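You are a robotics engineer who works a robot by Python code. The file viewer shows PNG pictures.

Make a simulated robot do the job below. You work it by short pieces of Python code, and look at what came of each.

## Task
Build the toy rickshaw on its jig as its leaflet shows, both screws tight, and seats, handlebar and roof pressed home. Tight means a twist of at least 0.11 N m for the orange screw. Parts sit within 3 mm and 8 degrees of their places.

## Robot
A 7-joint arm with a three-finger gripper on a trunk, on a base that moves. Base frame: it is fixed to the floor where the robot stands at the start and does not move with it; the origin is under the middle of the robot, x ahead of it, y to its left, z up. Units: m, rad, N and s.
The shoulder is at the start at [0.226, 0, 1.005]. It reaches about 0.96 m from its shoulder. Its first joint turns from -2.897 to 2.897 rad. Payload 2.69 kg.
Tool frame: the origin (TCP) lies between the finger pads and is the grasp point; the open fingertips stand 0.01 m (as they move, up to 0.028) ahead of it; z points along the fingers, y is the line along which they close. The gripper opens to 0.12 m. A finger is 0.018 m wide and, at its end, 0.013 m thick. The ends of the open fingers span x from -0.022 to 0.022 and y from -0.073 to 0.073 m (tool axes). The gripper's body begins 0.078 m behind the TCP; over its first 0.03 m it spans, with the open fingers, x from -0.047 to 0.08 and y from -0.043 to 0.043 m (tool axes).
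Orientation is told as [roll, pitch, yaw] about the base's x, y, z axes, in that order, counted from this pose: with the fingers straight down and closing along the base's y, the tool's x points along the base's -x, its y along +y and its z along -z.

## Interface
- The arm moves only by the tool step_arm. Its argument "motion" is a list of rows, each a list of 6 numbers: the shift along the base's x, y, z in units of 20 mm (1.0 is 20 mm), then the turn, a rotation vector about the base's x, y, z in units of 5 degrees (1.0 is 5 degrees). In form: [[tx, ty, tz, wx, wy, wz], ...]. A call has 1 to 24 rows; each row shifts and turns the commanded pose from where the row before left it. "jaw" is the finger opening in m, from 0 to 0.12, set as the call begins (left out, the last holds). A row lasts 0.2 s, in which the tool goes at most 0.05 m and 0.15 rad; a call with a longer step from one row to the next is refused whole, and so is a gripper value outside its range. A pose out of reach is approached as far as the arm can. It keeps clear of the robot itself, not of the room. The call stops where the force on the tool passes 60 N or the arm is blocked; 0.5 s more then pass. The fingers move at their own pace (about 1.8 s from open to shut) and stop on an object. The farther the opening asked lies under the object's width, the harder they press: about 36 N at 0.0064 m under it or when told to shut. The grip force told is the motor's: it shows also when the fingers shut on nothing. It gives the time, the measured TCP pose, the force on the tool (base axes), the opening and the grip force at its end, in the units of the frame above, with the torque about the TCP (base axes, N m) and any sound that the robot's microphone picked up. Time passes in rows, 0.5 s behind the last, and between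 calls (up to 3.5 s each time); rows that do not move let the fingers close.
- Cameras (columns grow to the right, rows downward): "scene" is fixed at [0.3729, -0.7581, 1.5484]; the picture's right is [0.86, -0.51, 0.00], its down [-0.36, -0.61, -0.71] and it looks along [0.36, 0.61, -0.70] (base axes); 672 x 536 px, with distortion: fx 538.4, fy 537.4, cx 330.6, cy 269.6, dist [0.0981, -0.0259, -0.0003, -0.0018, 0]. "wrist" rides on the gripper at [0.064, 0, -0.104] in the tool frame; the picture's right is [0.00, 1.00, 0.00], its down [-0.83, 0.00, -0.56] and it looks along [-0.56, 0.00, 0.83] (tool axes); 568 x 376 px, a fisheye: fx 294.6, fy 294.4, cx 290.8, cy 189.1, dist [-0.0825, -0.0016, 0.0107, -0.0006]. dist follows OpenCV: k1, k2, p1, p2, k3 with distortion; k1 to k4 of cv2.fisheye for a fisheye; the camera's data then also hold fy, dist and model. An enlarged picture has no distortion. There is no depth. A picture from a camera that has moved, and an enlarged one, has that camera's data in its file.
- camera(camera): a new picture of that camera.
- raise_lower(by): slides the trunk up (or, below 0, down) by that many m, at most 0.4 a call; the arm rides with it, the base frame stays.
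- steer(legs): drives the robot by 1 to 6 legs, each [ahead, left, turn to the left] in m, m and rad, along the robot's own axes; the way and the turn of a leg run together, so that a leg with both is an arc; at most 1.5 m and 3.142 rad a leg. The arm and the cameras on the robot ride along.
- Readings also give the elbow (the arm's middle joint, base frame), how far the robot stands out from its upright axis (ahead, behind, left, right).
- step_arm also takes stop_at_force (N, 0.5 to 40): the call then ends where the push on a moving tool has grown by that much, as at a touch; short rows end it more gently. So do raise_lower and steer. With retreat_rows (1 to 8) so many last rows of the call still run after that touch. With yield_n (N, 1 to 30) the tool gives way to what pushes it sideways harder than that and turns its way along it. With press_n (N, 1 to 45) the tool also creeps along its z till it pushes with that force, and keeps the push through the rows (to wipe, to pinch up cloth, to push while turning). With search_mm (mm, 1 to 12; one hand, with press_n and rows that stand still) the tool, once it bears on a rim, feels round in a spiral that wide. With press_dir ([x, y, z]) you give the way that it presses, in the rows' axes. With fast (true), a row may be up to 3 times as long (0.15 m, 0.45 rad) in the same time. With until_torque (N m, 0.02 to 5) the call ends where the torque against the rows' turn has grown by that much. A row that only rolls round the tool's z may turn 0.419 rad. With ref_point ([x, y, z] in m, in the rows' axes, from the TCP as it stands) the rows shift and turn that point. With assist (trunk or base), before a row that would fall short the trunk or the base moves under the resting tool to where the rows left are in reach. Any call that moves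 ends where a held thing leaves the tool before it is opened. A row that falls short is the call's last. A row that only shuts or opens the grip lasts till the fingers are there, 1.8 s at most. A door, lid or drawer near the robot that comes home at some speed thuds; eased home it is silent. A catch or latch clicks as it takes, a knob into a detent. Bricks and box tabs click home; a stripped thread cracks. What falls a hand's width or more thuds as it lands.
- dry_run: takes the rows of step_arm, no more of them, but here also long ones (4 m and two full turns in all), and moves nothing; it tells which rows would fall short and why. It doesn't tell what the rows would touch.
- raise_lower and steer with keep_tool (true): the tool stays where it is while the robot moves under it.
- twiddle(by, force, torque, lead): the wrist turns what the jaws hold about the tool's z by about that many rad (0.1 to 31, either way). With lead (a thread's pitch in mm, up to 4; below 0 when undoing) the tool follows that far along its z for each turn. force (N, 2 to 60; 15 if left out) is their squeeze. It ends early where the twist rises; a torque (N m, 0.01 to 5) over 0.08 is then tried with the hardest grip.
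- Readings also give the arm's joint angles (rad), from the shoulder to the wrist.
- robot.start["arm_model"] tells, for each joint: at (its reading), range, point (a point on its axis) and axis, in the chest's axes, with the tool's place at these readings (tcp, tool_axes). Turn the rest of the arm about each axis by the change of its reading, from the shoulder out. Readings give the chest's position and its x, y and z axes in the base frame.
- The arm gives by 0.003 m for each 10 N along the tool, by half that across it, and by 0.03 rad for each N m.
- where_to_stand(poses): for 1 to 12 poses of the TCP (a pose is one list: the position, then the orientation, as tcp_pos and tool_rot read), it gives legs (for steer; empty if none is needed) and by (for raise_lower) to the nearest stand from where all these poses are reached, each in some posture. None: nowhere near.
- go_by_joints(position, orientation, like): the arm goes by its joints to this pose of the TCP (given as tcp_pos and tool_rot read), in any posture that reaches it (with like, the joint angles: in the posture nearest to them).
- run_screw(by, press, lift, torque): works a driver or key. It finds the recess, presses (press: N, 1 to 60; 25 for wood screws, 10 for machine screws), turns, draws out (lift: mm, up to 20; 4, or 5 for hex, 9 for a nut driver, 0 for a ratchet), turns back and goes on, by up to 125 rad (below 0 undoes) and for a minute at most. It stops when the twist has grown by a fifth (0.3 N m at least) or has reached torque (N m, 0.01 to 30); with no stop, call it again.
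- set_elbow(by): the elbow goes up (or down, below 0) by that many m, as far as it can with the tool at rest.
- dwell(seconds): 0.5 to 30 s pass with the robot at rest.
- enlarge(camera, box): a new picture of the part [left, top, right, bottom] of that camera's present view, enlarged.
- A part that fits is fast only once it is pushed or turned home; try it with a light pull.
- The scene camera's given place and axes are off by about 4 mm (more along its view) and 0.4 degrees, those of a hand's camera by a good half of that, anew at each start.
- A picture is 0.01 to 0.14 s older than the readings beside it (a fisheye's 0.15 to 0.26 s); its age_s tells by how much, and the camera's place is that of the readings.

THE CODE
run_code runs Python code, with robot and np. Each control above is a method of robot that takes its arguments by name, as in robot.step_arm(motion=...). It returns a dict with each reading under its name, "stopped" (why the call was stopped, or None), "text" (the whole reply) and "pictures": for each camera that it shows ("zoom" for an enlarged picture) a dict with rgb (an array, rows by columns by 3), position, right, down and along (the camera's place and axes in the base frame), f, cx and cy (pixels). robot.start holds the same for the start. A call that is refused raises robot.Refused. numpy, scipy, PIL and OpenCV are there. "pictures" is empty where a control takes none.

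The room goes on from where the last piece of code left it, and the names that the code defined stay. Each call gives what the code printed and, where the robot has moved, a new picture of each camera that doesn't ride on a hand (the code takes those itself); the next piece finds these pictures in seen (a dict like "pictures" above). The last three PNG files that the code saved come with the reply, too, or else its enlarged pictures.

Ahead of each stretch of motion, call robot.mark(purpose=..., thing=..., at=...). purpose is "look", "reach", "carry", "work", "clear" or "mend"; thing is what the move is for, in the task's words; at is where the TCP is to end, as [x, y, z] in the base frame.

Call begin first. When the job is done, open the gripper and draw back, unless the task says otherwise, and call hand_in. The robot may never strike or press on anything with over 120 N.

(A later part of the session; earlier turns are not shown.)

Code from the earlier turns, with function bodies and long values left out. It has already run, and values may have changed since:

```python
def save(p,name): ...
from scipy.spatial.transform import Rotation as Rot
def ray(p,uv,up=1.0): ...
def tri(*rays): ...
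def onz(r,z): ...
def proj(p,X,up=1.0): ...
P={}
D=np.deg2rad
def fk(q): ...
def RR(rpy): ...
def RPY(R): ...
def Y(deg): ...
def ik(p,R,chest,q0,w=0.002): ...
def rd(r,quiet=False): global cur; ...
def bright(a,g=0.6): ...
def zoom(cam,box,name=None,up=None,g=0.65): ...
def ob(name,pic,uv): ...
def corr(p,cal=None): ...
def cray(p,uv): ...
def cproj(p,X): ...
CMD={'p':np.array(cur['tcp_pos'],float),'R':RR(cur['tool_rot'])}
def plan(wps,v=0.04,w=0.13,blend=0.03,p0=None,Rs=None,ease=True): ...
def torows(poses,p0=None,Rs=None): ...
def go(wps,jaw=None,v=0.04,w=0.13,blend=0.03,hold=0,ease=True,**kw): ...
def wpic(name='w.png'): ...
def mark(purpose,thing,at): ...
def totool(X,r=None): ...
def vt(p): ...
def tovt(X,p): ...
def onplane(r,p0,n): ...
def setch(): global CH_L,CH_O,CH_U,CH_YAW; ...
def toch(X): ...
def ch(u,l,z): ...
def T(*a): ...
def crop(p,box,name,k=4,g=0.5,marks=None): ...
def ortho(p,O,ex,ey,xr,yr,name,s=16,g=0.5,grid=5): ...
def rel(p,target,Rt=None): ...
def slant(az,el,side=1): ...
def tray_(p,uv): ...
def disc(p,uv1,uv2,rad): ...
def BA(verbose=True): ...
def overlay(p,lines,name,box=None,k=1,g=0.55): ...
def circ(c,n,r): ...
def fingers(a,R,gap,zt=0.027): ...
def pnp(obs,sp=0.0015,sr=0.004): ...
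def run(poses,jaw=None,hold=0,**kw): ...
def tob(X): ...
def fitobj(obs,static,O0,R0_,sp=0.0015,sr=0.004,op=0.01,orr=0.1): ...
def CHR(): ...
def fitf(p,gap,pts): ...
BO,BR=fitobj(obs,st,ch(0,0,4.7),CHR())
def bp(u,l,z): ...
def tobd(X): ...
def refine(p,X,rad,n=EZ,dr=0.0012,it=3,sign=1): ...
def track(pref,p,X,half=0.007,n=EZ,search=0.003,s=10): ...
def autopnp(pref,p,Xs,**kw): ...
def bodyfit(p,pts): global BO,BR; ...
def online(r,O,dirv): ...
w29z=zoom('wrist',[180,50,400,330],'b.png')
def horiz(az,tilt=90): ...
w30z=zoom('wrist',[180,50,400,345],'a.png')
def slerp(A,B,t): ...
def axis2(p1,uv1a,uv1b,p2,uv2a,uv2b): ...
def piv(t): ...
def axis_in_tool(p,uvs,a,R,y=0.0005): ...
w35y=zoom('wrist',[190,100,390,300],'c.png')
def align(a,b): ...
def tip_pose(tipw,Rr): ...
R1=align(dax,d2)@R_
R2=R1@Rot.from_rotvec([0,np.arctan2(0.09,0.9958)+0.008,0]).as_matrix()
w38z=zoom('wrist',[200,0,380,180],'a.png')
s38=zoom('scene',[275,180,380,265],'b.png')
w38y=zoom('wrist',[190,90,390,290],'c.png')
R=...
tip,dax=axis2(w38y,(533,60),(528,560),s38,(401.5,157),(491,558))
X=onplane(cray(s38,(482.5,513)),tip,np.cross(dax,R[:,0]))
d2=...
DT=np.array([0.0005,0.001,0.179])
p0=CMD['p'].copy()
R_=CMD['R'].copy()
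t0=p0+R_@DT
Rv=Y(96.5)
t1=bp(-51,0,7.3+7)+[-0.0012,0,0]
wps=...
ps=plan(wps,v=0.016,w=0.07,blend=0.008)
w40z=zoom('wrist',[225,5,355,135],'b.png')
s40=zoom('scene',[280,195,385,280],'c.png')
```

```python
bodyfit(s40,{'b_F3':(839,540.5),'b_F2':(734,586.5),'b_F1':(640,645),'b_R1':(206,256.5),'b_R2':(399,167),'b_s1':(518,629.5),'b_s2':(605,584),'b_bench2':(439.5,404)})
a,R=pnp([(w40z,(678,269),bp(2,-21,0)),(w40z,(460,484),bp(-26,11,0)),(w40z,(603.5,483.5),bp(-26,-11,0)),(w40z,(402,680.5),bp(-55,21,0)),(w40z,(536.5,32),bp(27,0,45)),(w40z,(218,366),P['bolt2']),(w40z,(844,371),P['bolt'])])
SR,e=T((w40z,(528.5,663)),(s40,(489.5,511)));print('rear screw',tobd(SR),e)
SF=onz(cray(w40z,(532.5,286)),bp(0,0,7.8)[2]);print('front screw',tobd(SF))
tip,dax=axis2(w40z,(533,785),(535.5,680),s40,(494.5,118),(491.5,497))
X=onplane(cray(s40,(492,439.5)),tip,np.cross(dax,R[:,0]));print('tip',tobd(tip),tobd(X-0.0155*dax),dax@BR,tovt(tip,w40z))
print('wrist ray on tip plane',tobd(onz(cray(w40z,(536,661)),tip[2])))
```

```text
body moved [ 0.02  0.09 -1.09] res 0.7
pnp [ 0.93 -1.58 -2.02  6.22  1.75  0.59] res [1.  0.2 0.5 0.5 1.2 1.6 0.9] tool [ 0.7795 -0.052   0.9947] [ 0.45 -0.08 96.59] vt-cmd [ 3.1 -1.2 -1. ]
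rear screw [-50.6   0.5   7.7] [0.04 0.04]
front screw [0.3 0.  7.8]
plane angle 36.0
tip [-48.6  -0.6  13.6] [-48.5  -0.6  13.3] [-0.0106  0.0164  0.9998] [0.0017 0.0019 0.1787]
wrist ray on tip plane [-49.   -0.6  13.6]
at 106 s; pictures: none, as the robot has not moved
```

```python
DT=tovt(tip,w40z);DT[0]-=0.0001
dl=SR-tip;dl[2]=-0.001
mark('work','rear screw',CMD['p']+dl)
go([(CMD['p']+dl,None)],hold=2)
w41z=zoom('wrist',[225,5,355,135],'a.png')
s41=zoom('scene',[280,195,385,280],'b.png')
FL4=[bp(2,-21,0),bp(-26,11,0),bp(-26,-11,0),bp(-55,21,0),SF,P['bolt2'],P['bolt']]
a,R=autopnp(w40z,w41z,FL4);print((a+R@DT-SR)@BR*1000)
```

```text
t 106.4 p [0.7784, -0.0506, 0.9951] rot [-0.06 -0.29 96.77] F [-0.4, 0.2, -0.2] M [-0.01, -0.02, 0.0] gap 0.0322 grip 35.8 q [-1.567, 1.934, 1.047, 2.201, 0.963, 1.744, 0.667] stop: None ['mean force: [0.31, -0.03, -0.78]', "joints allow a turn about the tool's z of: [2.443, 0.0]"]
   meas-cmd mm [ 1.2 -2.   0.4] deg [ 0.29 -0.02  0.27]
[688.5 249.3] 0.96; [469.9 465.8] 0.96; [612.8 465.8] 0.92; [411.5 664.6] 0.97; [542.8 266.2] 0.93; [228.  348.8] 0.97; [855.  354.1] 0.96; 
pnp [ 0.71 -0.41  1.08  1.2   1.9  -1.82] res [0.2 0.5 0.3 0.5 0.7 0.5 0.7] tool [ 0.7795 -0.0498  0.9946] [ 0.1  -0.15 96.58] vt-cmd [ 2.3 -1.1 -0. ]
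[-0.474   0.2991  5.8569]
at 106 s; pictures: scene, a.png, b.png
```

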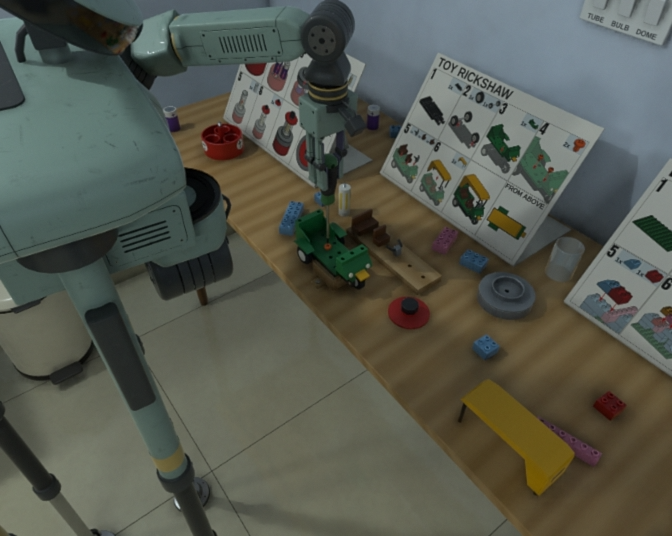

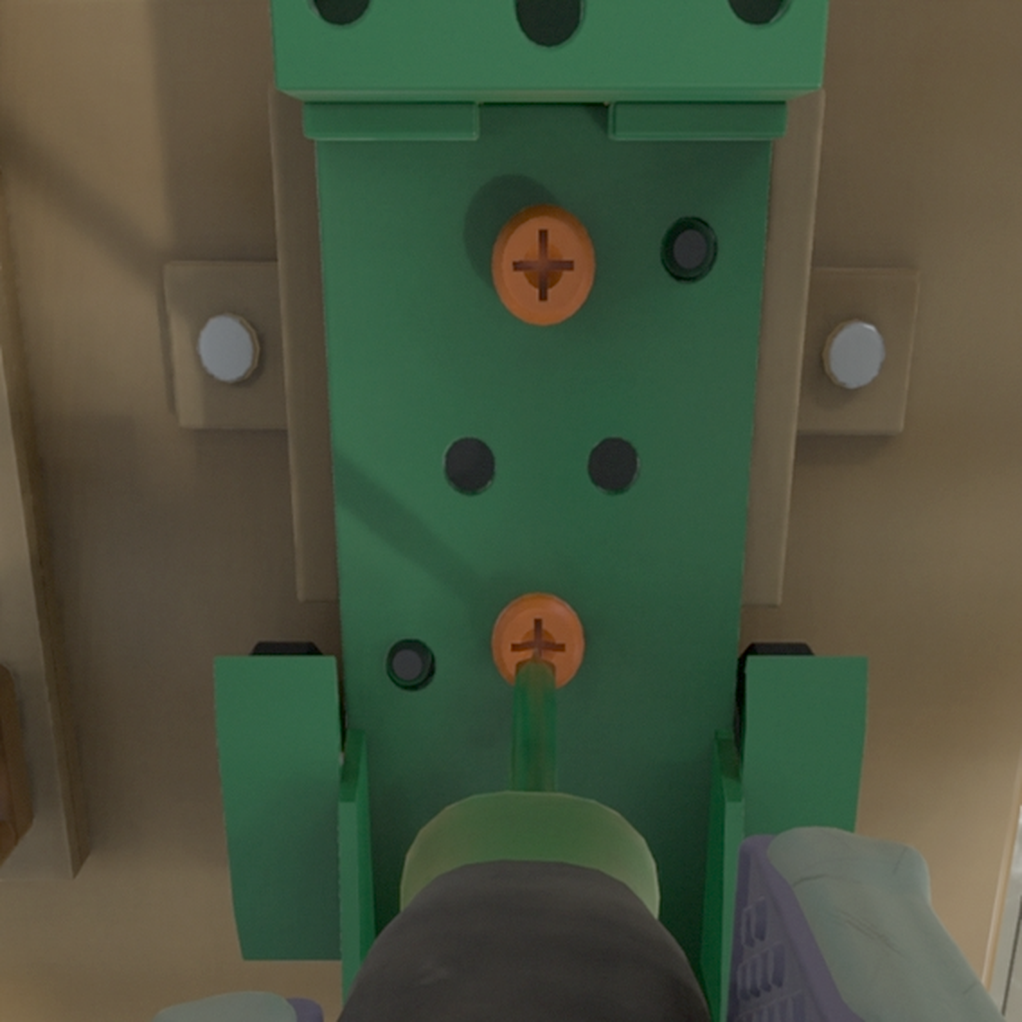

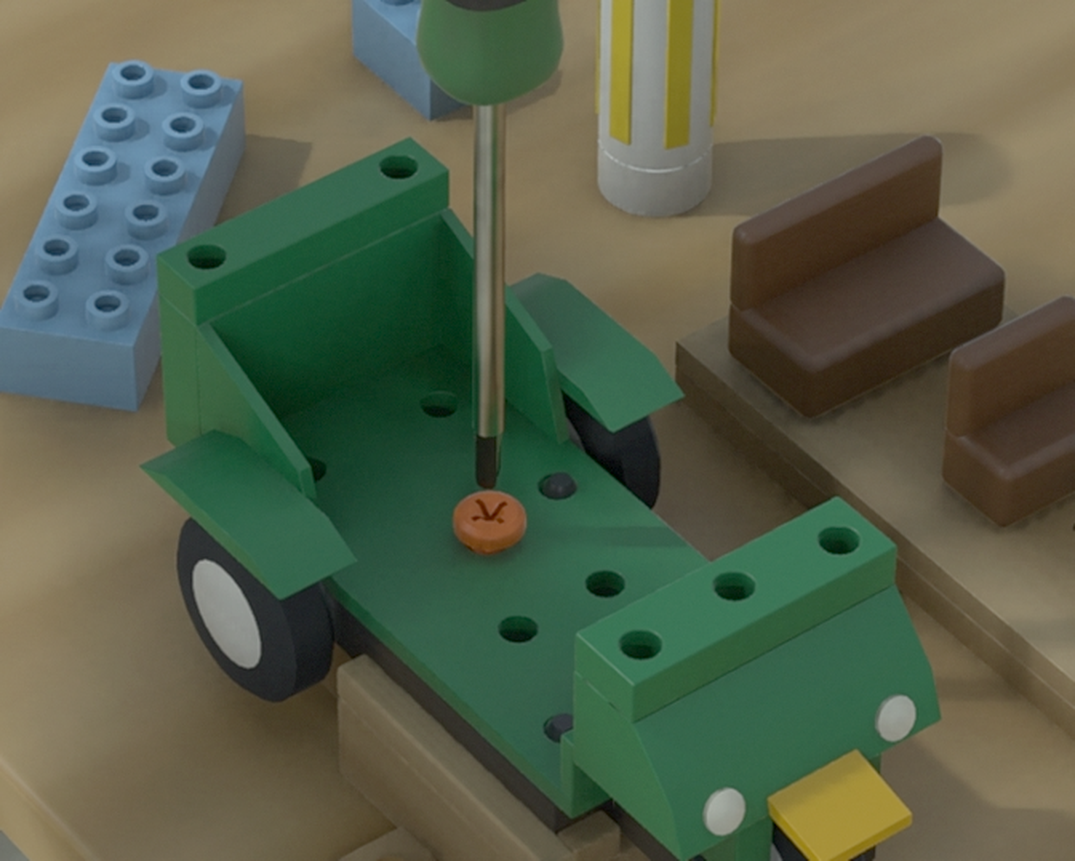

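```python
before=dict(cur);cmd_before=(CMD['p'].copy(),CMD['R'].copy())
mark('work','rear screw',CMD['p']-[0,0,0.011])
r=rd(robot.run_screw(by=22,press=10,lift=4,torque=0.16))
print(r['text'])
w42z=zoom('wrist',[225,5,355,135],'a.png')
s42=zoom('scene',[280,195,385,280],'b.png')
w42y=zoom('wrist',[190,90,390,290],'c.png')
```

```text
t 164.7 p [0.7764, -0.0506, 0.9939] rot [-0.4  -0.23  7.85] F [0.7, 0.4, -0.9] M [-0.01, 0.01, 0.0] gap 0.0322 grip 35.9 q [-1.466, 1.761, 0.97, 2.211, 1.031, 1.901, 2.103] stop: None ['turned: 3.892']
t: 164.7
tcp_pos: [0.7764, -0.0506, 0.9939]
tool_rot: [-0.007, -0.004, 0.137]
force: [0.7, 0.4, -0.9]
moment: [-0.01, 0.01, 0.0]
finger_gap: 0.0322
grip_force: 35.9
joint angles: [-1.466, 1.761, 0.97, 2.211, 1.031, 1.901, 2.103]
elbow: [0.5459, 0.1937, 1.0905]
trunk travel left (down, up): [-0.581, 0.032]
robot x, y, heading: [0.2537, -0.1489, -0.004]
stands out: [0.574, 0.306, 0.415, 0.306]
chest position: [0.3784, -0.1505, 1.0044]
chest axes: [[1.0, -0.0018, -0.0001], [0.0018, 1.0, 0.0], [0.0001, 0.0, 1.0]]
turned: 3.892
at 165 s; pictures: scene, a.png, b.png, c.png
```

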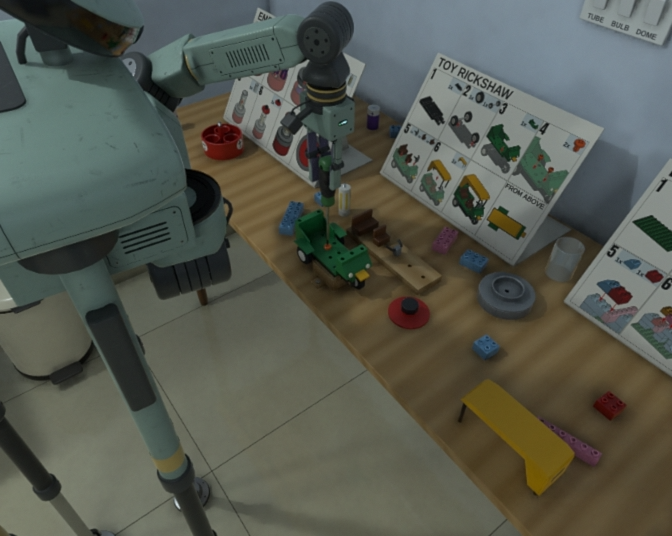

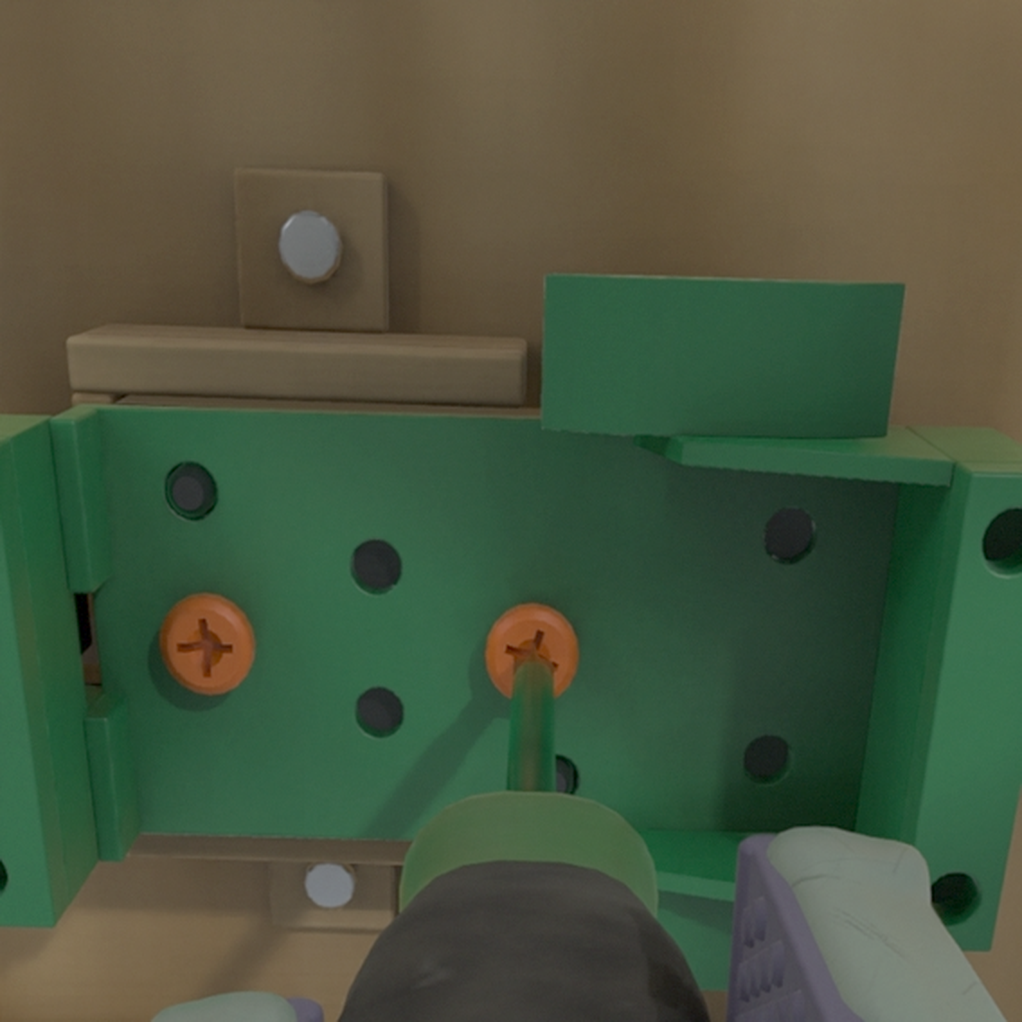

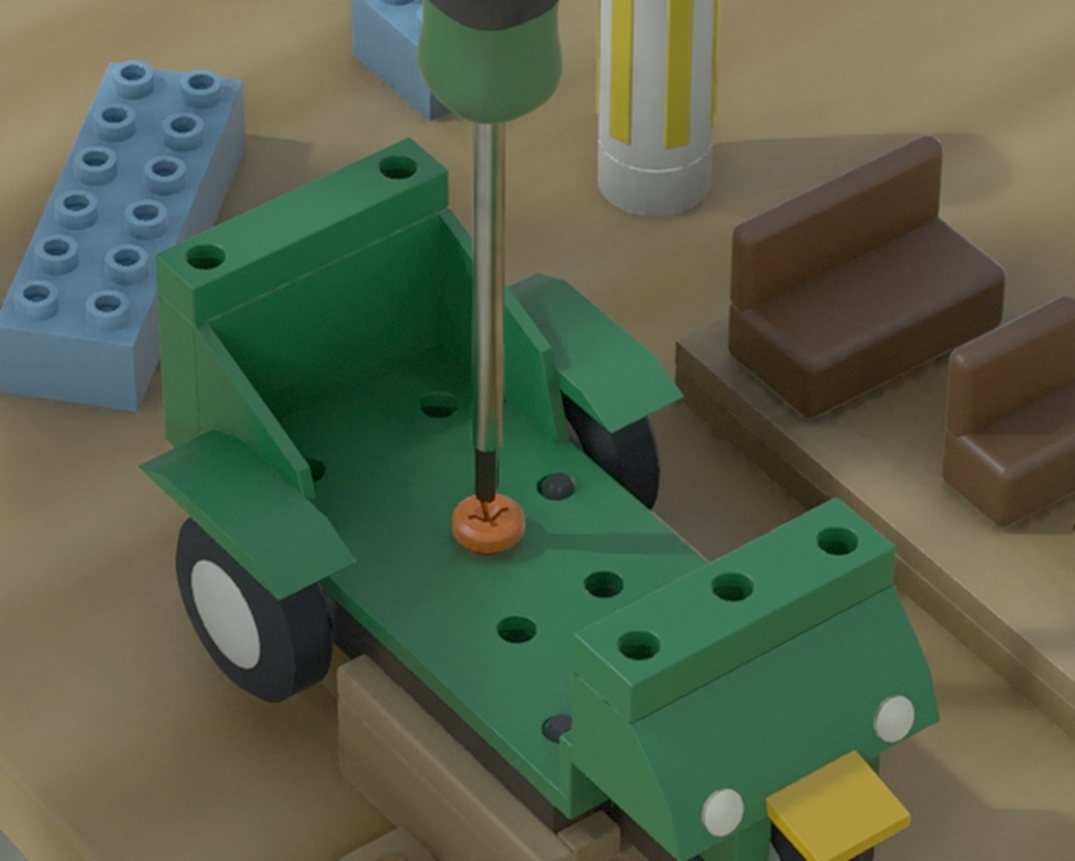

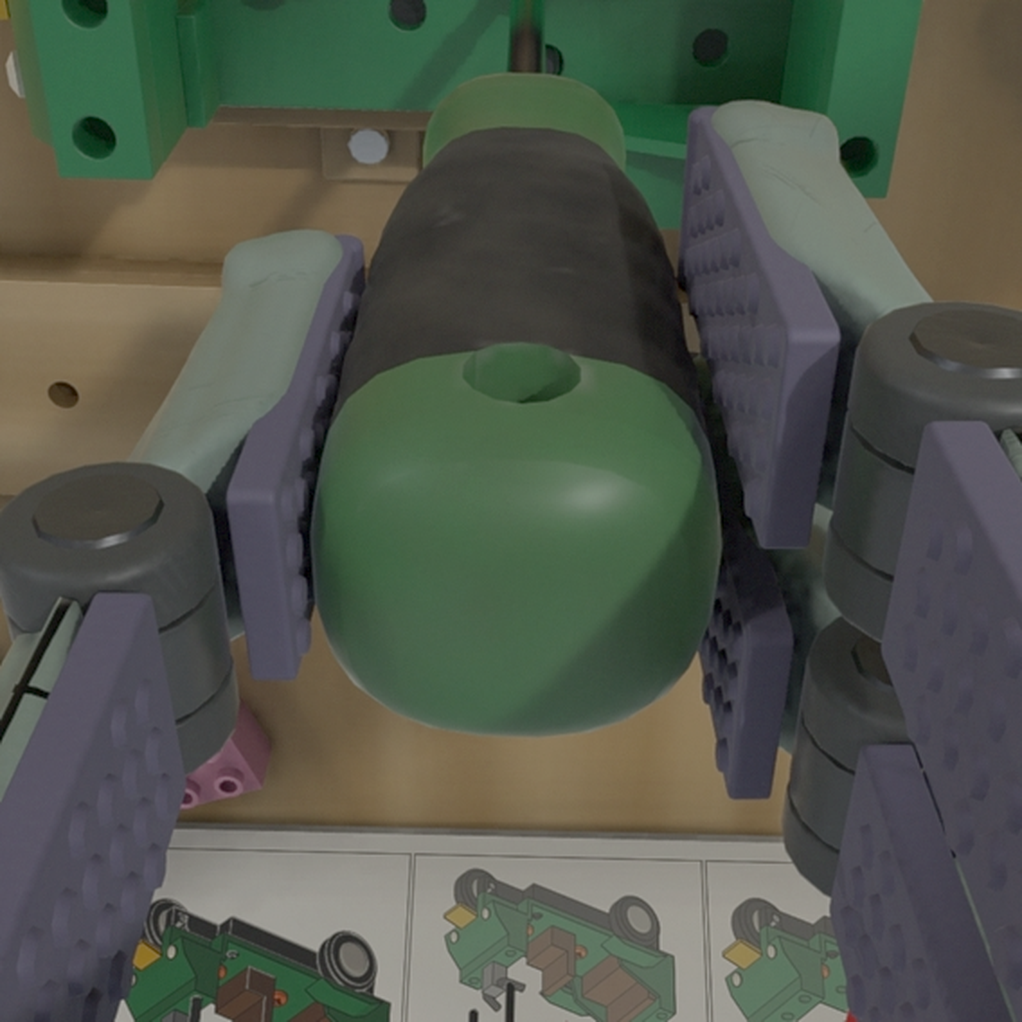

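```python
CMD['p']=np.array(cur['tcp_pos'])-[0.0005,0,0.0005];CMD['R']=RR(cur['tool_rot'])
bodyfit(s42,{'b_F3':(837.5,541),'b_F2':(732.5,587),'b_F1':(638.5,645.5),'b_R1':(205,257),'b_R2':(398,167.5),'b_s1':(516.5,630),'b_s2':(603.5,584.5),'b_bench2':(438.5,404.5)})
a,R=pnp([(w42z,(191,490.5),bp(2,-21,0)),(w42z,(380,714),bp(-26,11,0)),(w42z,(376,567),bp(-26,-11,0)),(w42z,(790.5,535.5),bp(-90.1,-17,0)),(w42z,(766.5,759.5),bp(-90.1,17,0)),(w42z,(329.5,886),P['bolt2']),(w42z,(310,245.5),P['bolt'])])
SR,e=T((w42z,(532,657.5)),(s42,(488.5,514)));print('rear screw',tobd(SR),e)
tip,dax=axis2(w42z,(531,785),(533,680),s42,(490,130),(486,503))
print('tip',(tip-SR)@BR*1000,tovt(tip,w42z),dax@R,DT)
crop(s42,(440,440,540,570),'a.png',k=7);crop(w42z,(470,590,600,740),'b.png',k=6)
for back in (90,135,180,225):
    print(back,robot.dry_run(motion=[[0,0,0,0,0,3]]*(back//15))['text'])
print(robot.dry_run(motion=[[0,0,0,0,0,-2]]*8)['text'])
```

```text
body moved [-0.32  0.   -0.57] res 0.8
pnp [ 1.04 -0.67 -1.89  0.55 -0.54  0.33] res [0.7 1.9 0.4 0.2 1.6 1.7 1.6] tool [ 0.7778 -0.0512  0.991 ] [-0.45 -0.04  7.89] vt-cmd [ 1.9 -0.6 -2.4]
rear screw [-50.7   0.4   7. ] [0.09 0.09]
plane angle 52.4
tip [-0.268  -0.3142  3.0027] [0.0014 0.0015 0.1786] [-0.015  -0.0068 -0.9999] [0.0016 0.0019 0.1787]
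90 every row is in reach
135 every row is in reach
180 every row is in reach
225 every row is in reach
would fall short: row 6, 7, 8 (row 6: joint 6, 7 at its end (1 is at the shoulder); short by 0.001 m and 0.07 rad; another posture of the arm reaches the last pose; with assist the robot looks for a place from which the rows are in reach)
at 165 s; pictures: scene, a.png, b.png
```

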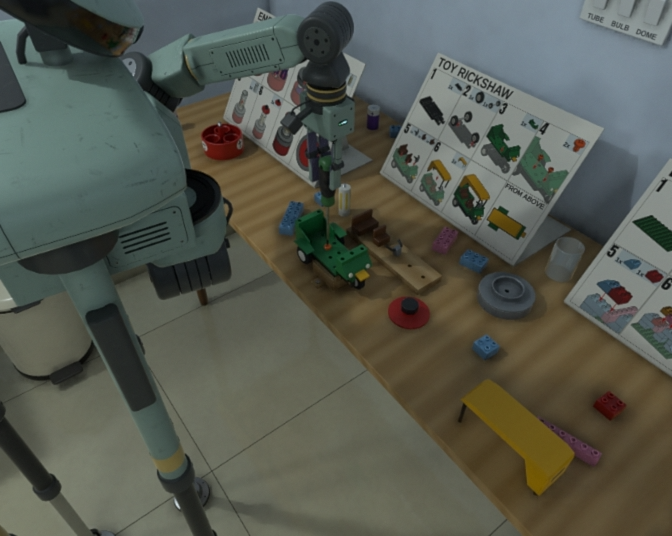

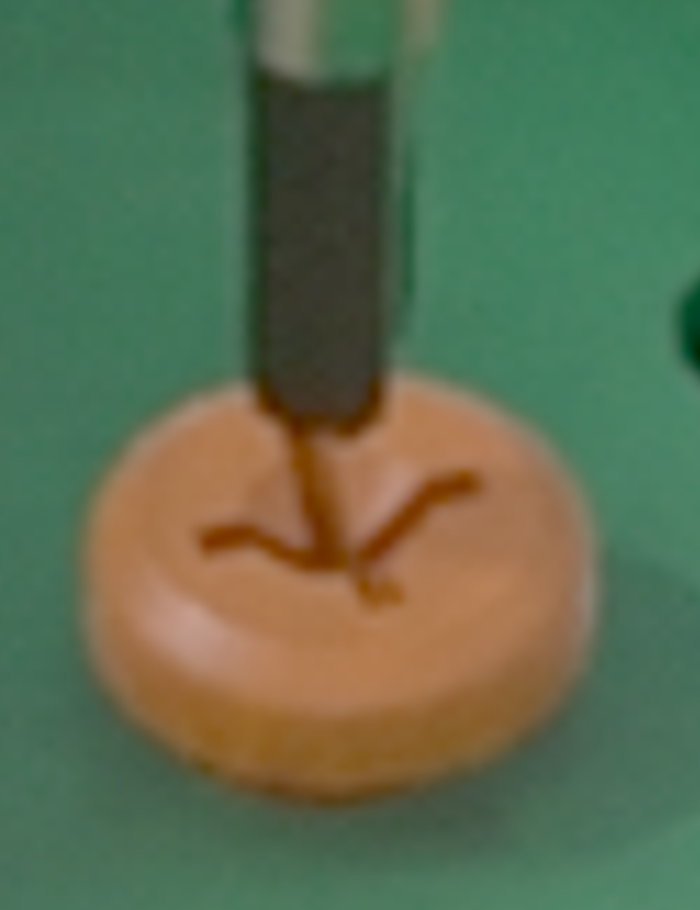

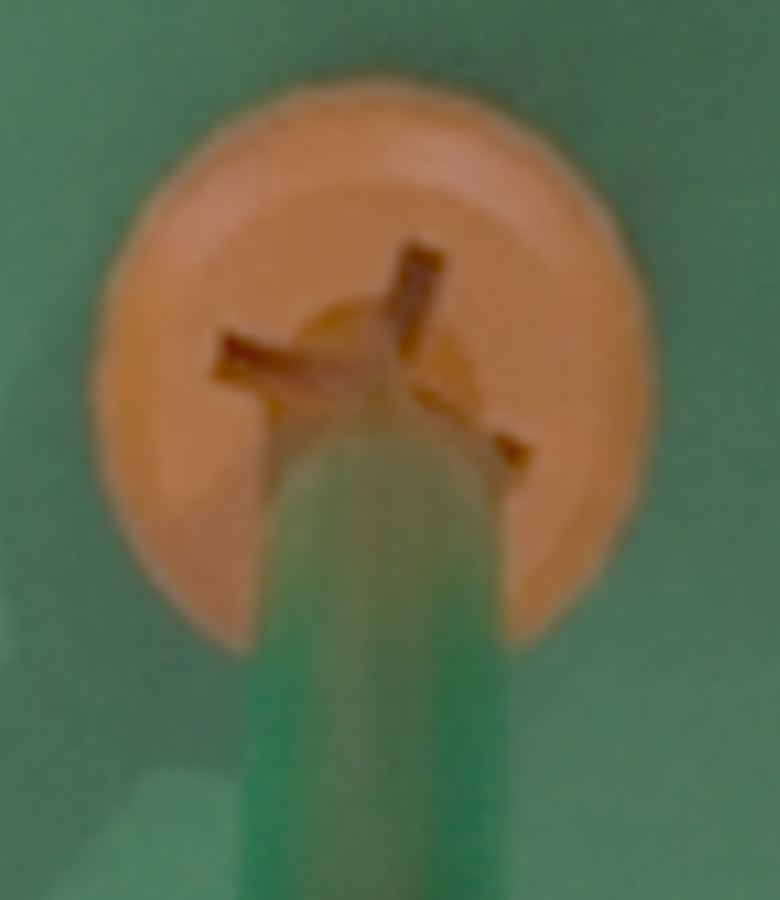

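```python
DT=np.array([0.0015,0.0016,0.1786]);DTr=np.array([0.0013,0.0012,0.1786])
def spin(t0,t1,R_,deg,step=0.38):
    n=int(np.ceil(abs(D(deg))/step))+1;wt=np.ones(n);wt[0]=wt[-1]=0.5;f=np.cumsum(wt)/wt.sum();out=[]
    for x in f:
        Rk=Rot.from_rotvec(-R_[:,2]*D(deg)*x).as_matrix()@R_;out.append((t0+(t1-t0)*x-Rk@DTr,Rk))
    return out
t0=CMD['p']+CMD['R']@DTr
ps=spin(t0+[0,0,0.001],t0+[0,0,0.001],CMD['R'],270)
print(robot.dry_run(motion=torows(ps))['text'])
ps180=spin(t0+[0,0,0.001],t0+[0,0,0.001],CMD['R'],180)
ok='every row' in robot.dry_run(motion=torows(ps))['text']
STROKE=270 if ok else 180
mark('work','rear screw',CMD['p']-[0,0,0.008])
run(ps if ok else ps180,hold=2)
w43z=zoom('wrist',[225,5,355,135],'a.png')
s43=zoom('scene',[280,195,385,280],'b.png')
print(cur['elbow'])
```

```text
every row is in reach
t 168.0 p [0.7743, -0.0528, 0.993] rot [  0.34  -0.29 -82.22] F [0.0, -0.3, -1.3] M [-0.01, -0.01, -0.04] gap 0.0322 grip 35.7 q [-1.585, 1.939, 1.035, 2.218, 0.951, 1.726, -2.496] stop: None ['mean force: [0.18, -0.21, -0.86]', "joints allow a turn about the tool's z of: [5.585, 0.0]"]
   meas-cmd mm [ 0.9 -1.8 -1.4] deg [ 0.13 -0.1  -0.07]
[0.5051, 0.1795, 1.1506]
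at 168 s; pictures: scene, a.png, b.png
```

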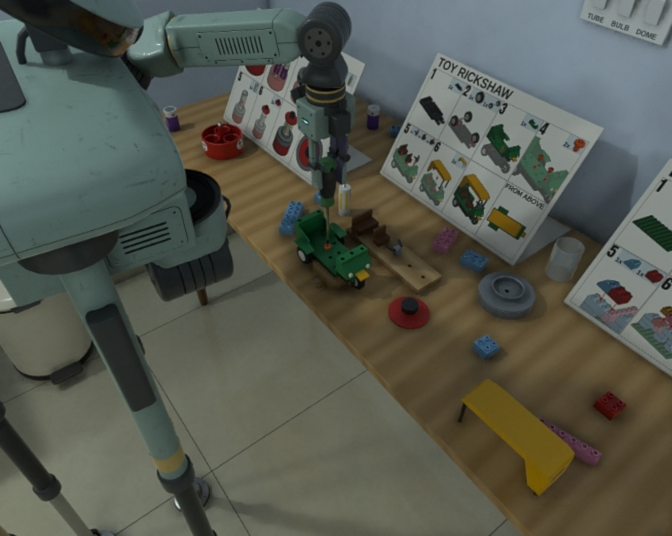

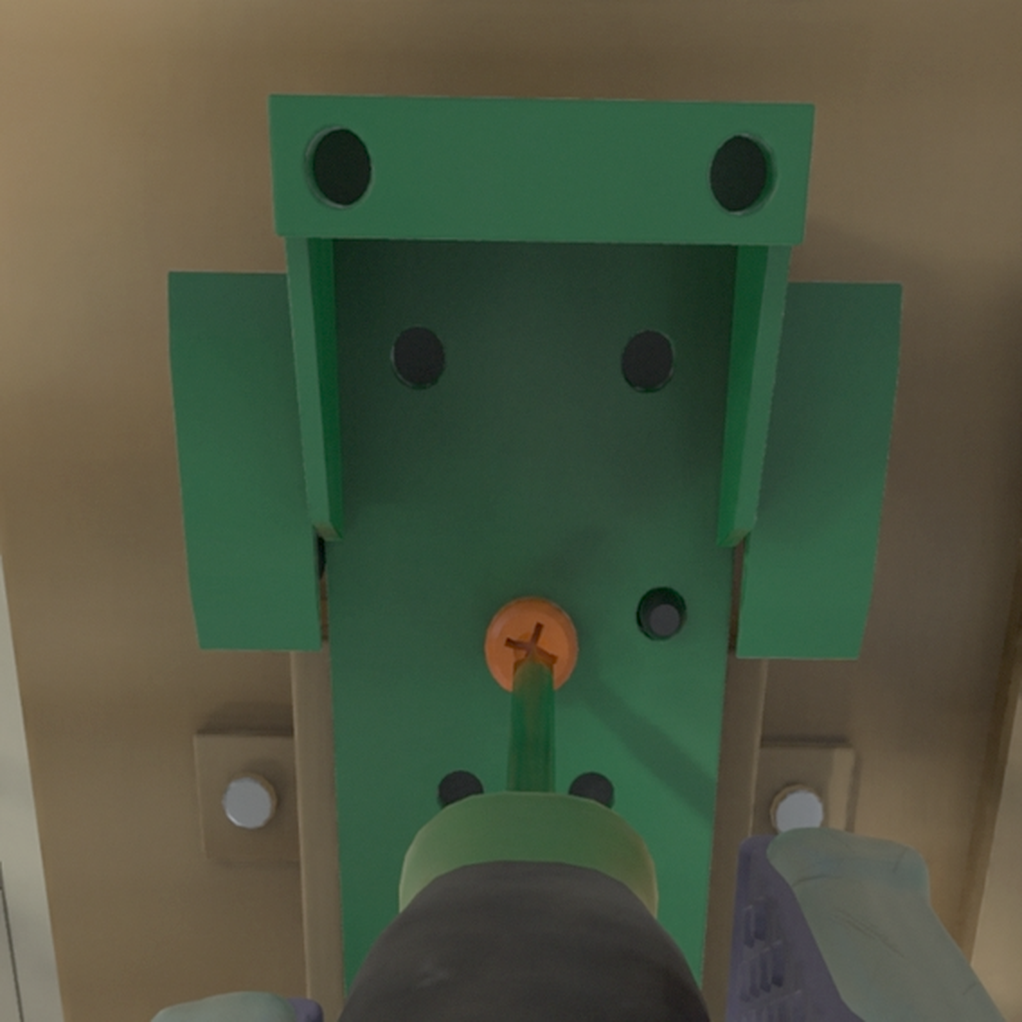

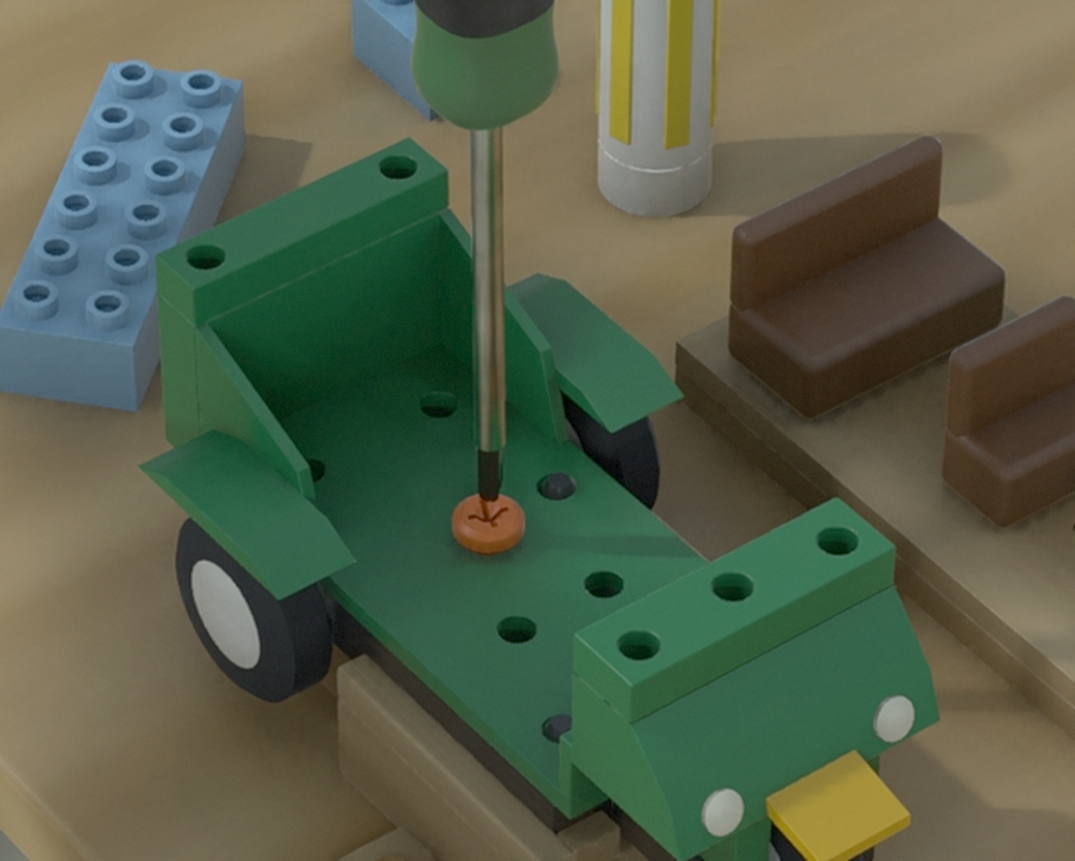

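```python
import inspect
w43z=zoom('wrist',[225,5,355,135],'a.png'); s43=zoom('scene',[280,195,385,280],'b.png'); w43=wpic('c.png')
```

```text
at 168 s; pictures: a.png, b.png, c.png
```

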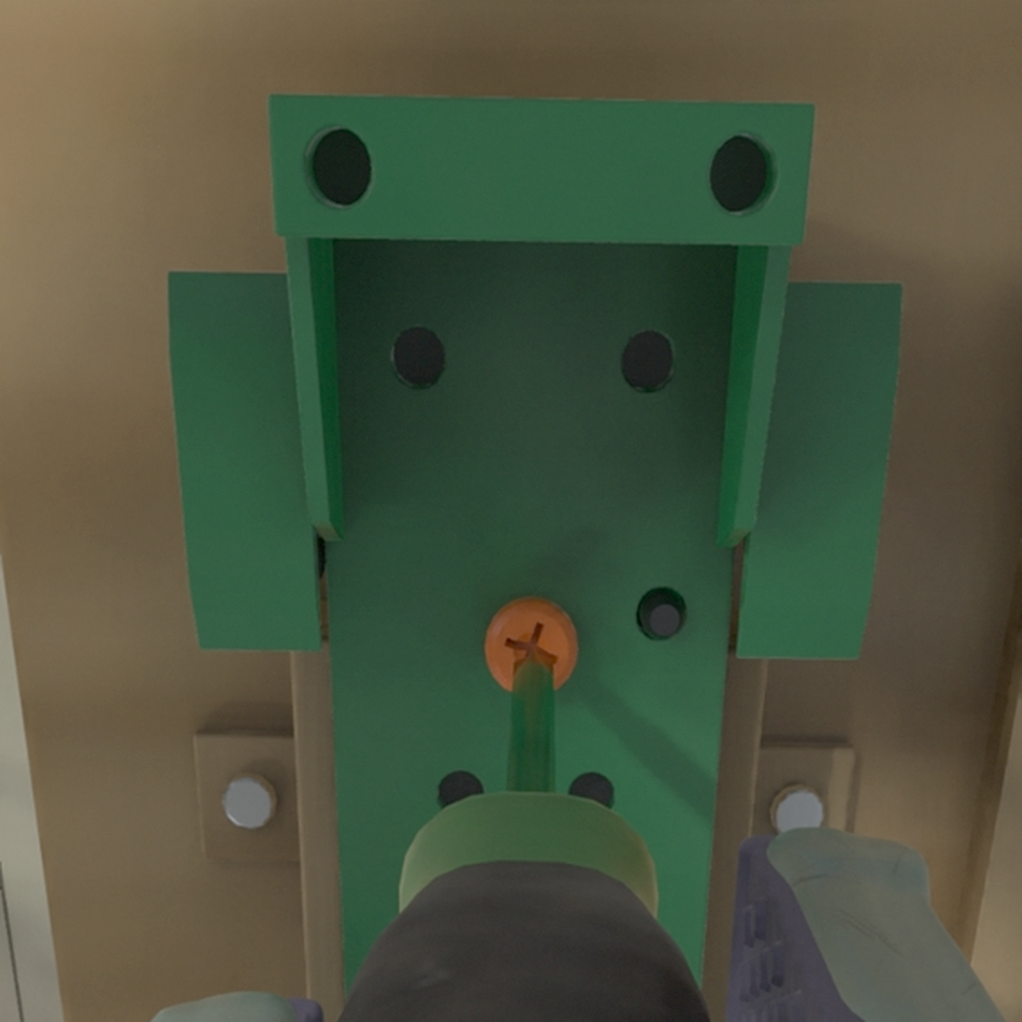

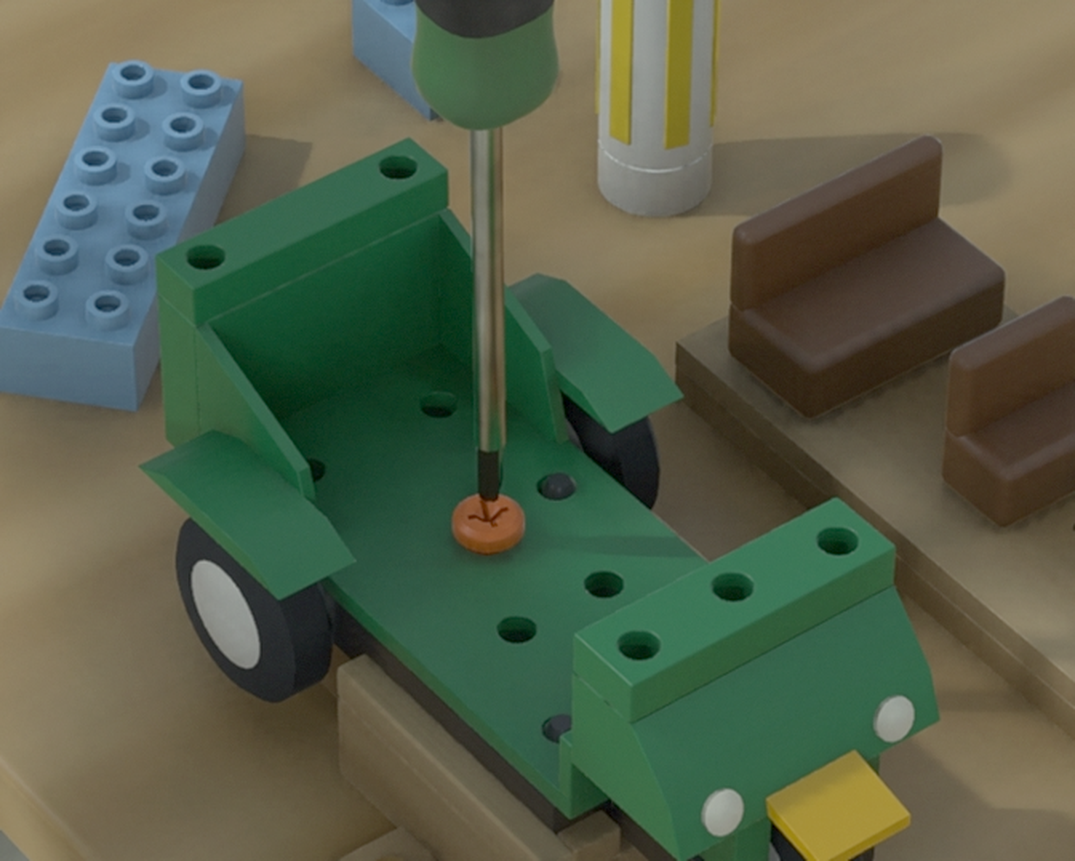

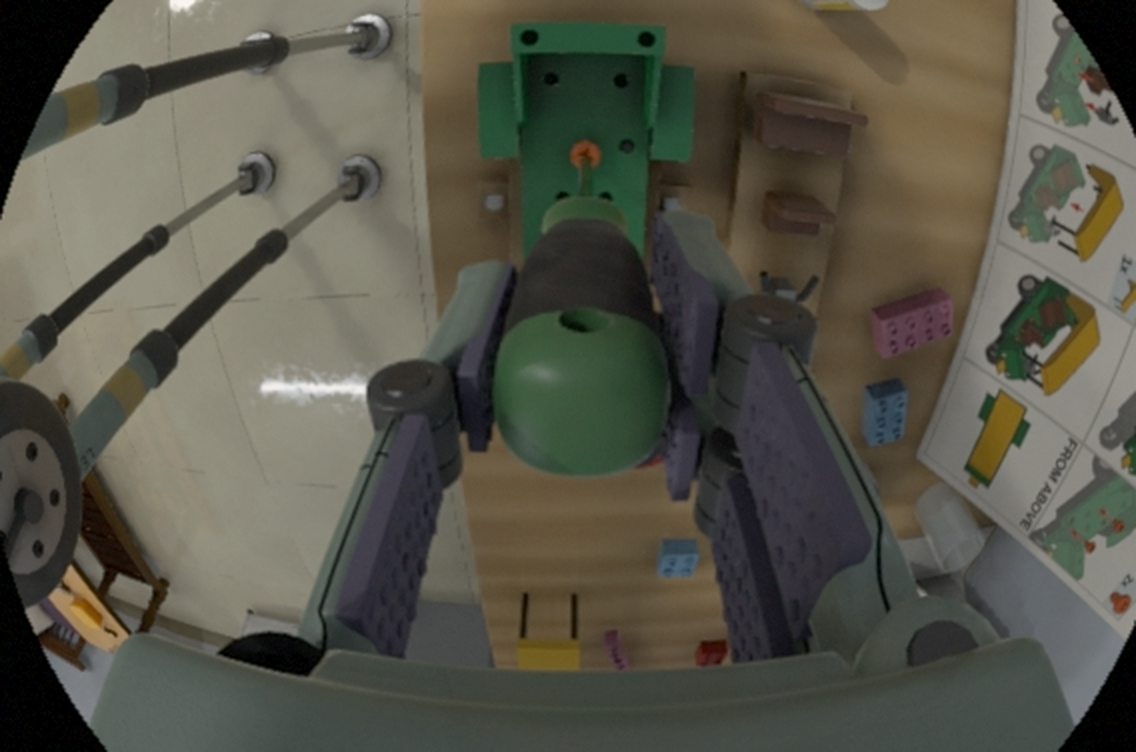

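```python
tip0=CMD['p']+CMD['R']@DTr
print('cmd tip',tip0, 'meas tip', np.array(cur['tcp_pos'])+RR(cur['tool_rot'])@DTr)
mark('work','rear orange screw',CMD['p']-[0,0,0.008])
R_=CMD['R'].copy()
t1=tip0-[0,0,0.005]
poses=[(tip0-[0,0,0.0025]-R_@DTr,R_),(t1-R_@DTr,R_),(t1-R_@DTr,R_)]+spin(t1,t1,R_,-270,step=0.3)
print(len(poses))
r=run(poses,press_n=8,until_torque=0.1)
print(r['text'])
print('meas tip', np.array(cur['tcp_pos'])+RR(cur['tool_rot'])@DTr)
w44z=zoom('wrist',[225,5,355,135],'a.png'); s44=zoom('scene',[280,195,385,280],'b.png')
```

```text
cmd tip [ 0.7753 -0.0507  0.8158] meas tip [ 0.7765 -0.0521  0.8144]
20
t 172.4 p [0.7777, -0.0506, 0.986] rot [-0.29 -0.34  7.85] F [1.1, 0.7, 6.0] M [0.09, -0.04, 0.04] gap 0.0322 grip 35.8 q [-1.374, 1.623, 0.916, 2.225, 1.094, 2.032, 2.018] stop: None ["joints allow a turn about the tool's z of: [0.873, -1.571]"]
   meas-cmd mm [ 1.8 -0.  -3.4] deg [ 0.13 -0.1   0.  ]
t: 172.4
tcp_pos: [0.7777, -0.0506, 0.986]
tool_rot: [-0.005, -0.006, 0.137]
force: [1.1, 0.7, 6.0]
moment: [0.09, -0.04, 0.04]
finger_gap: 0.0322
grip_force: 35.8
joint angles: [-1.374, 1.623, 0.916, 2.225, 1.094, 2.032, 2.018]
elbow: [0.5758, 0.1938, 1.0434]
joints allow a turn about the tool's z of: [0.873, -1.571]
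trunk travel left (down, up): [-0.581, 0.032]
robot x, y, heading: [0.2537, -0.1489, -0.004]
stands out: [0.574, 0.306, 0.416, 0.306]
chest position: [0.3781, -0.1506, 1.0042]
chest axes: [[1.0, -0.0018, 0.0003], [0.0018, 1.0, 0.0], [-0.0003, 0.0, 1.0]]
meas tip [ 0.7774 -0.0503  0.8074]
at 172 s; pictures: scene, a.png, b.png
```

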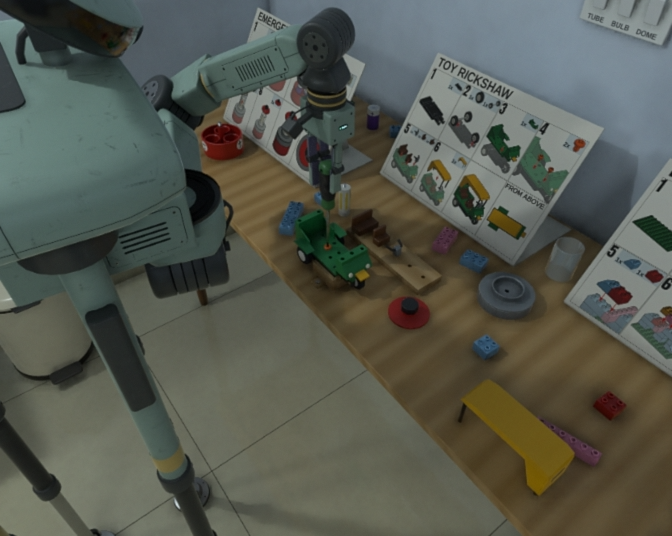

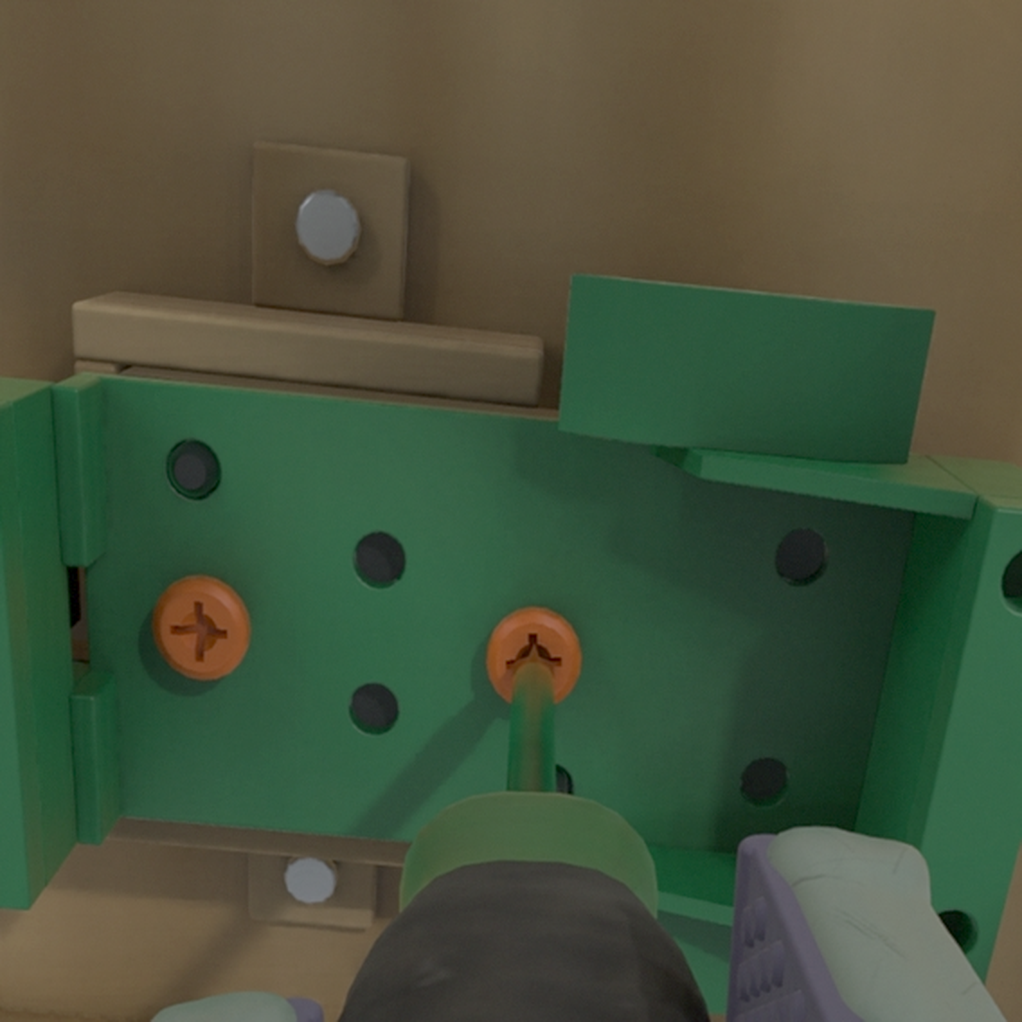

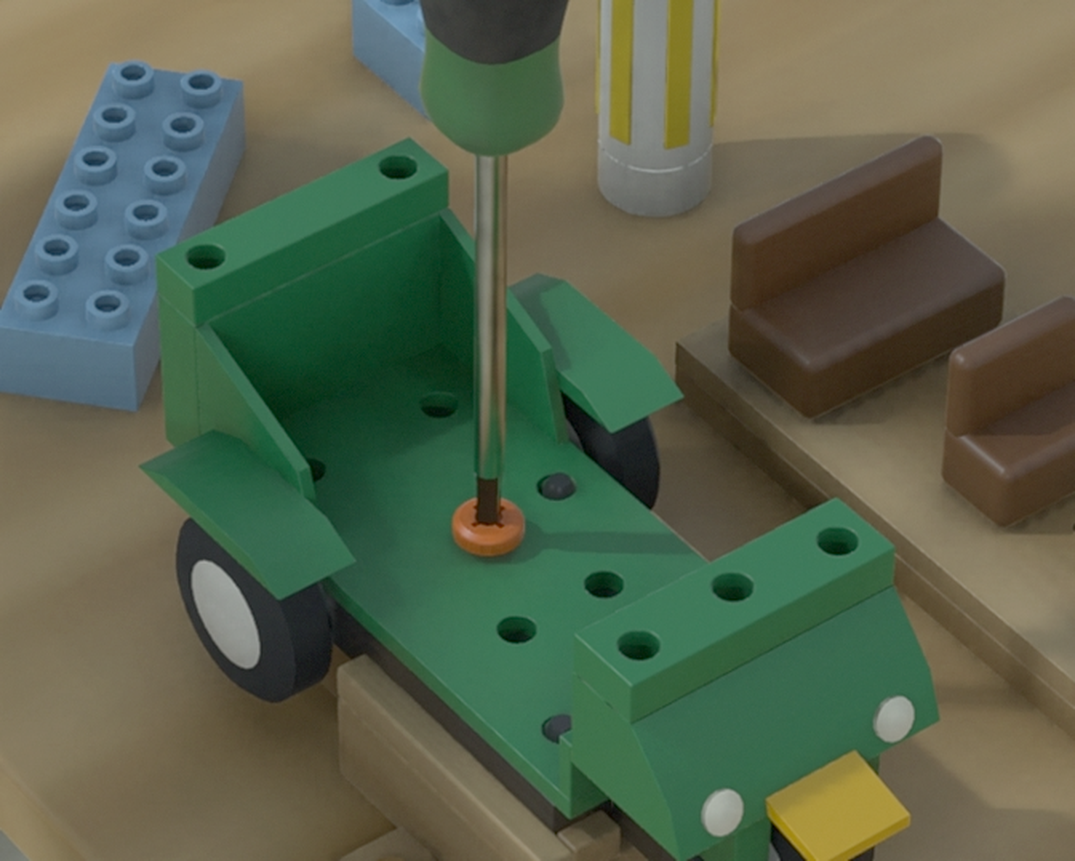

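```python
CMD['p'][2]=0.9853
def back(deg=270,lift=0.008,shift=(0,0,0)):
    R_=CMD['R'].copy();t0=CMD['p']+R_@DTr;t1=t0+[0,0,lift]
    poses=[(t0+[0,0,lift*0.6]-R_@DTr,R_),(t1-R_@DTr,R_)]+spin(t1,t1+np.array(shift),R_,deg,step=0.40)
    return run(poses)
def stroke(deg=270,down=0.007,press=8,ut=0.1,step=0.3):
    R_=CMD['R'].copy();t0=CMD['p']+R_@DTr;t1=t0-[0,0,down]
    poses=[(t0-[0,0,down*0.55]-R_@DTr,R_),(t1-R_@DTr,R_)]+spin(t1,t1,R_,-deg,step=step)
    r=run(poses,press_n=press,until_torque=ut)
    print('meas tip', np.array(cur['tcp_pos'])+RR(cur['tool_rot'])@DTr)
    return r
r=back()
mt=np.array(cur['tcp_pos'])+RR(cur['tool_rot'])@DTr;print('meas tip',mt)
CMD['p'][2]=cur['tcp_pos'][2]+0.0012
if not r['stopped'] and np.linalg.norm(mt[:2]-[0.777,-0.0512])<0.002 and 0.811<mt[2]<0.819:
    r=stroke(down=mt[2]-0.8075)
w45z=zoom('wrist',[225,5,355,135],'a.png'); s45=zoom('scene',[280,195,385,280],'b.png')
```

```text
t 175.9 p [0.7744, -0.0518, 0.99] rot [  0.17  -0.23 -82.28] F [-0.1, 0.8, -0.7] M [0.01, -0.03, -0.02] gap 0.0322 grip 36.5 q [-1.597, 1.957, 1.049, 2.22, 0.946, 1.707, -2.48] stop: None ["joints allow a turn about the tool's z of: [5.585, 0.0]"]
   meas-cmd mm [ 1.  -0.8 -3.3] deg [ 0.16  0.08 -0.12]
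meas tip [ 0.776  -0.051   0.8114]
t 180.2 p [0.778, -0.0508, 0.9858] rot [-0.52  0.17  7.62] F [-0.2, 0.2, 5.0] M [-0.02, 0.04, 0.02] gap 0.0322 grip 35.8 q [-1.375, 1.625, 0.92, 2.22, 1.089, 2.03, 2.025] stop: None ["joints allow a turn about the tool's z of: [0.873, -1.571]"]
   meas-cmd mm [ 2.1 -0.2 -1.5] deg [-0.17  0.38 -0.23]
meas tip [ 0.7762 -0.0514  0.8072]
at 180 s; pictures: scene, a.png, b.png
```

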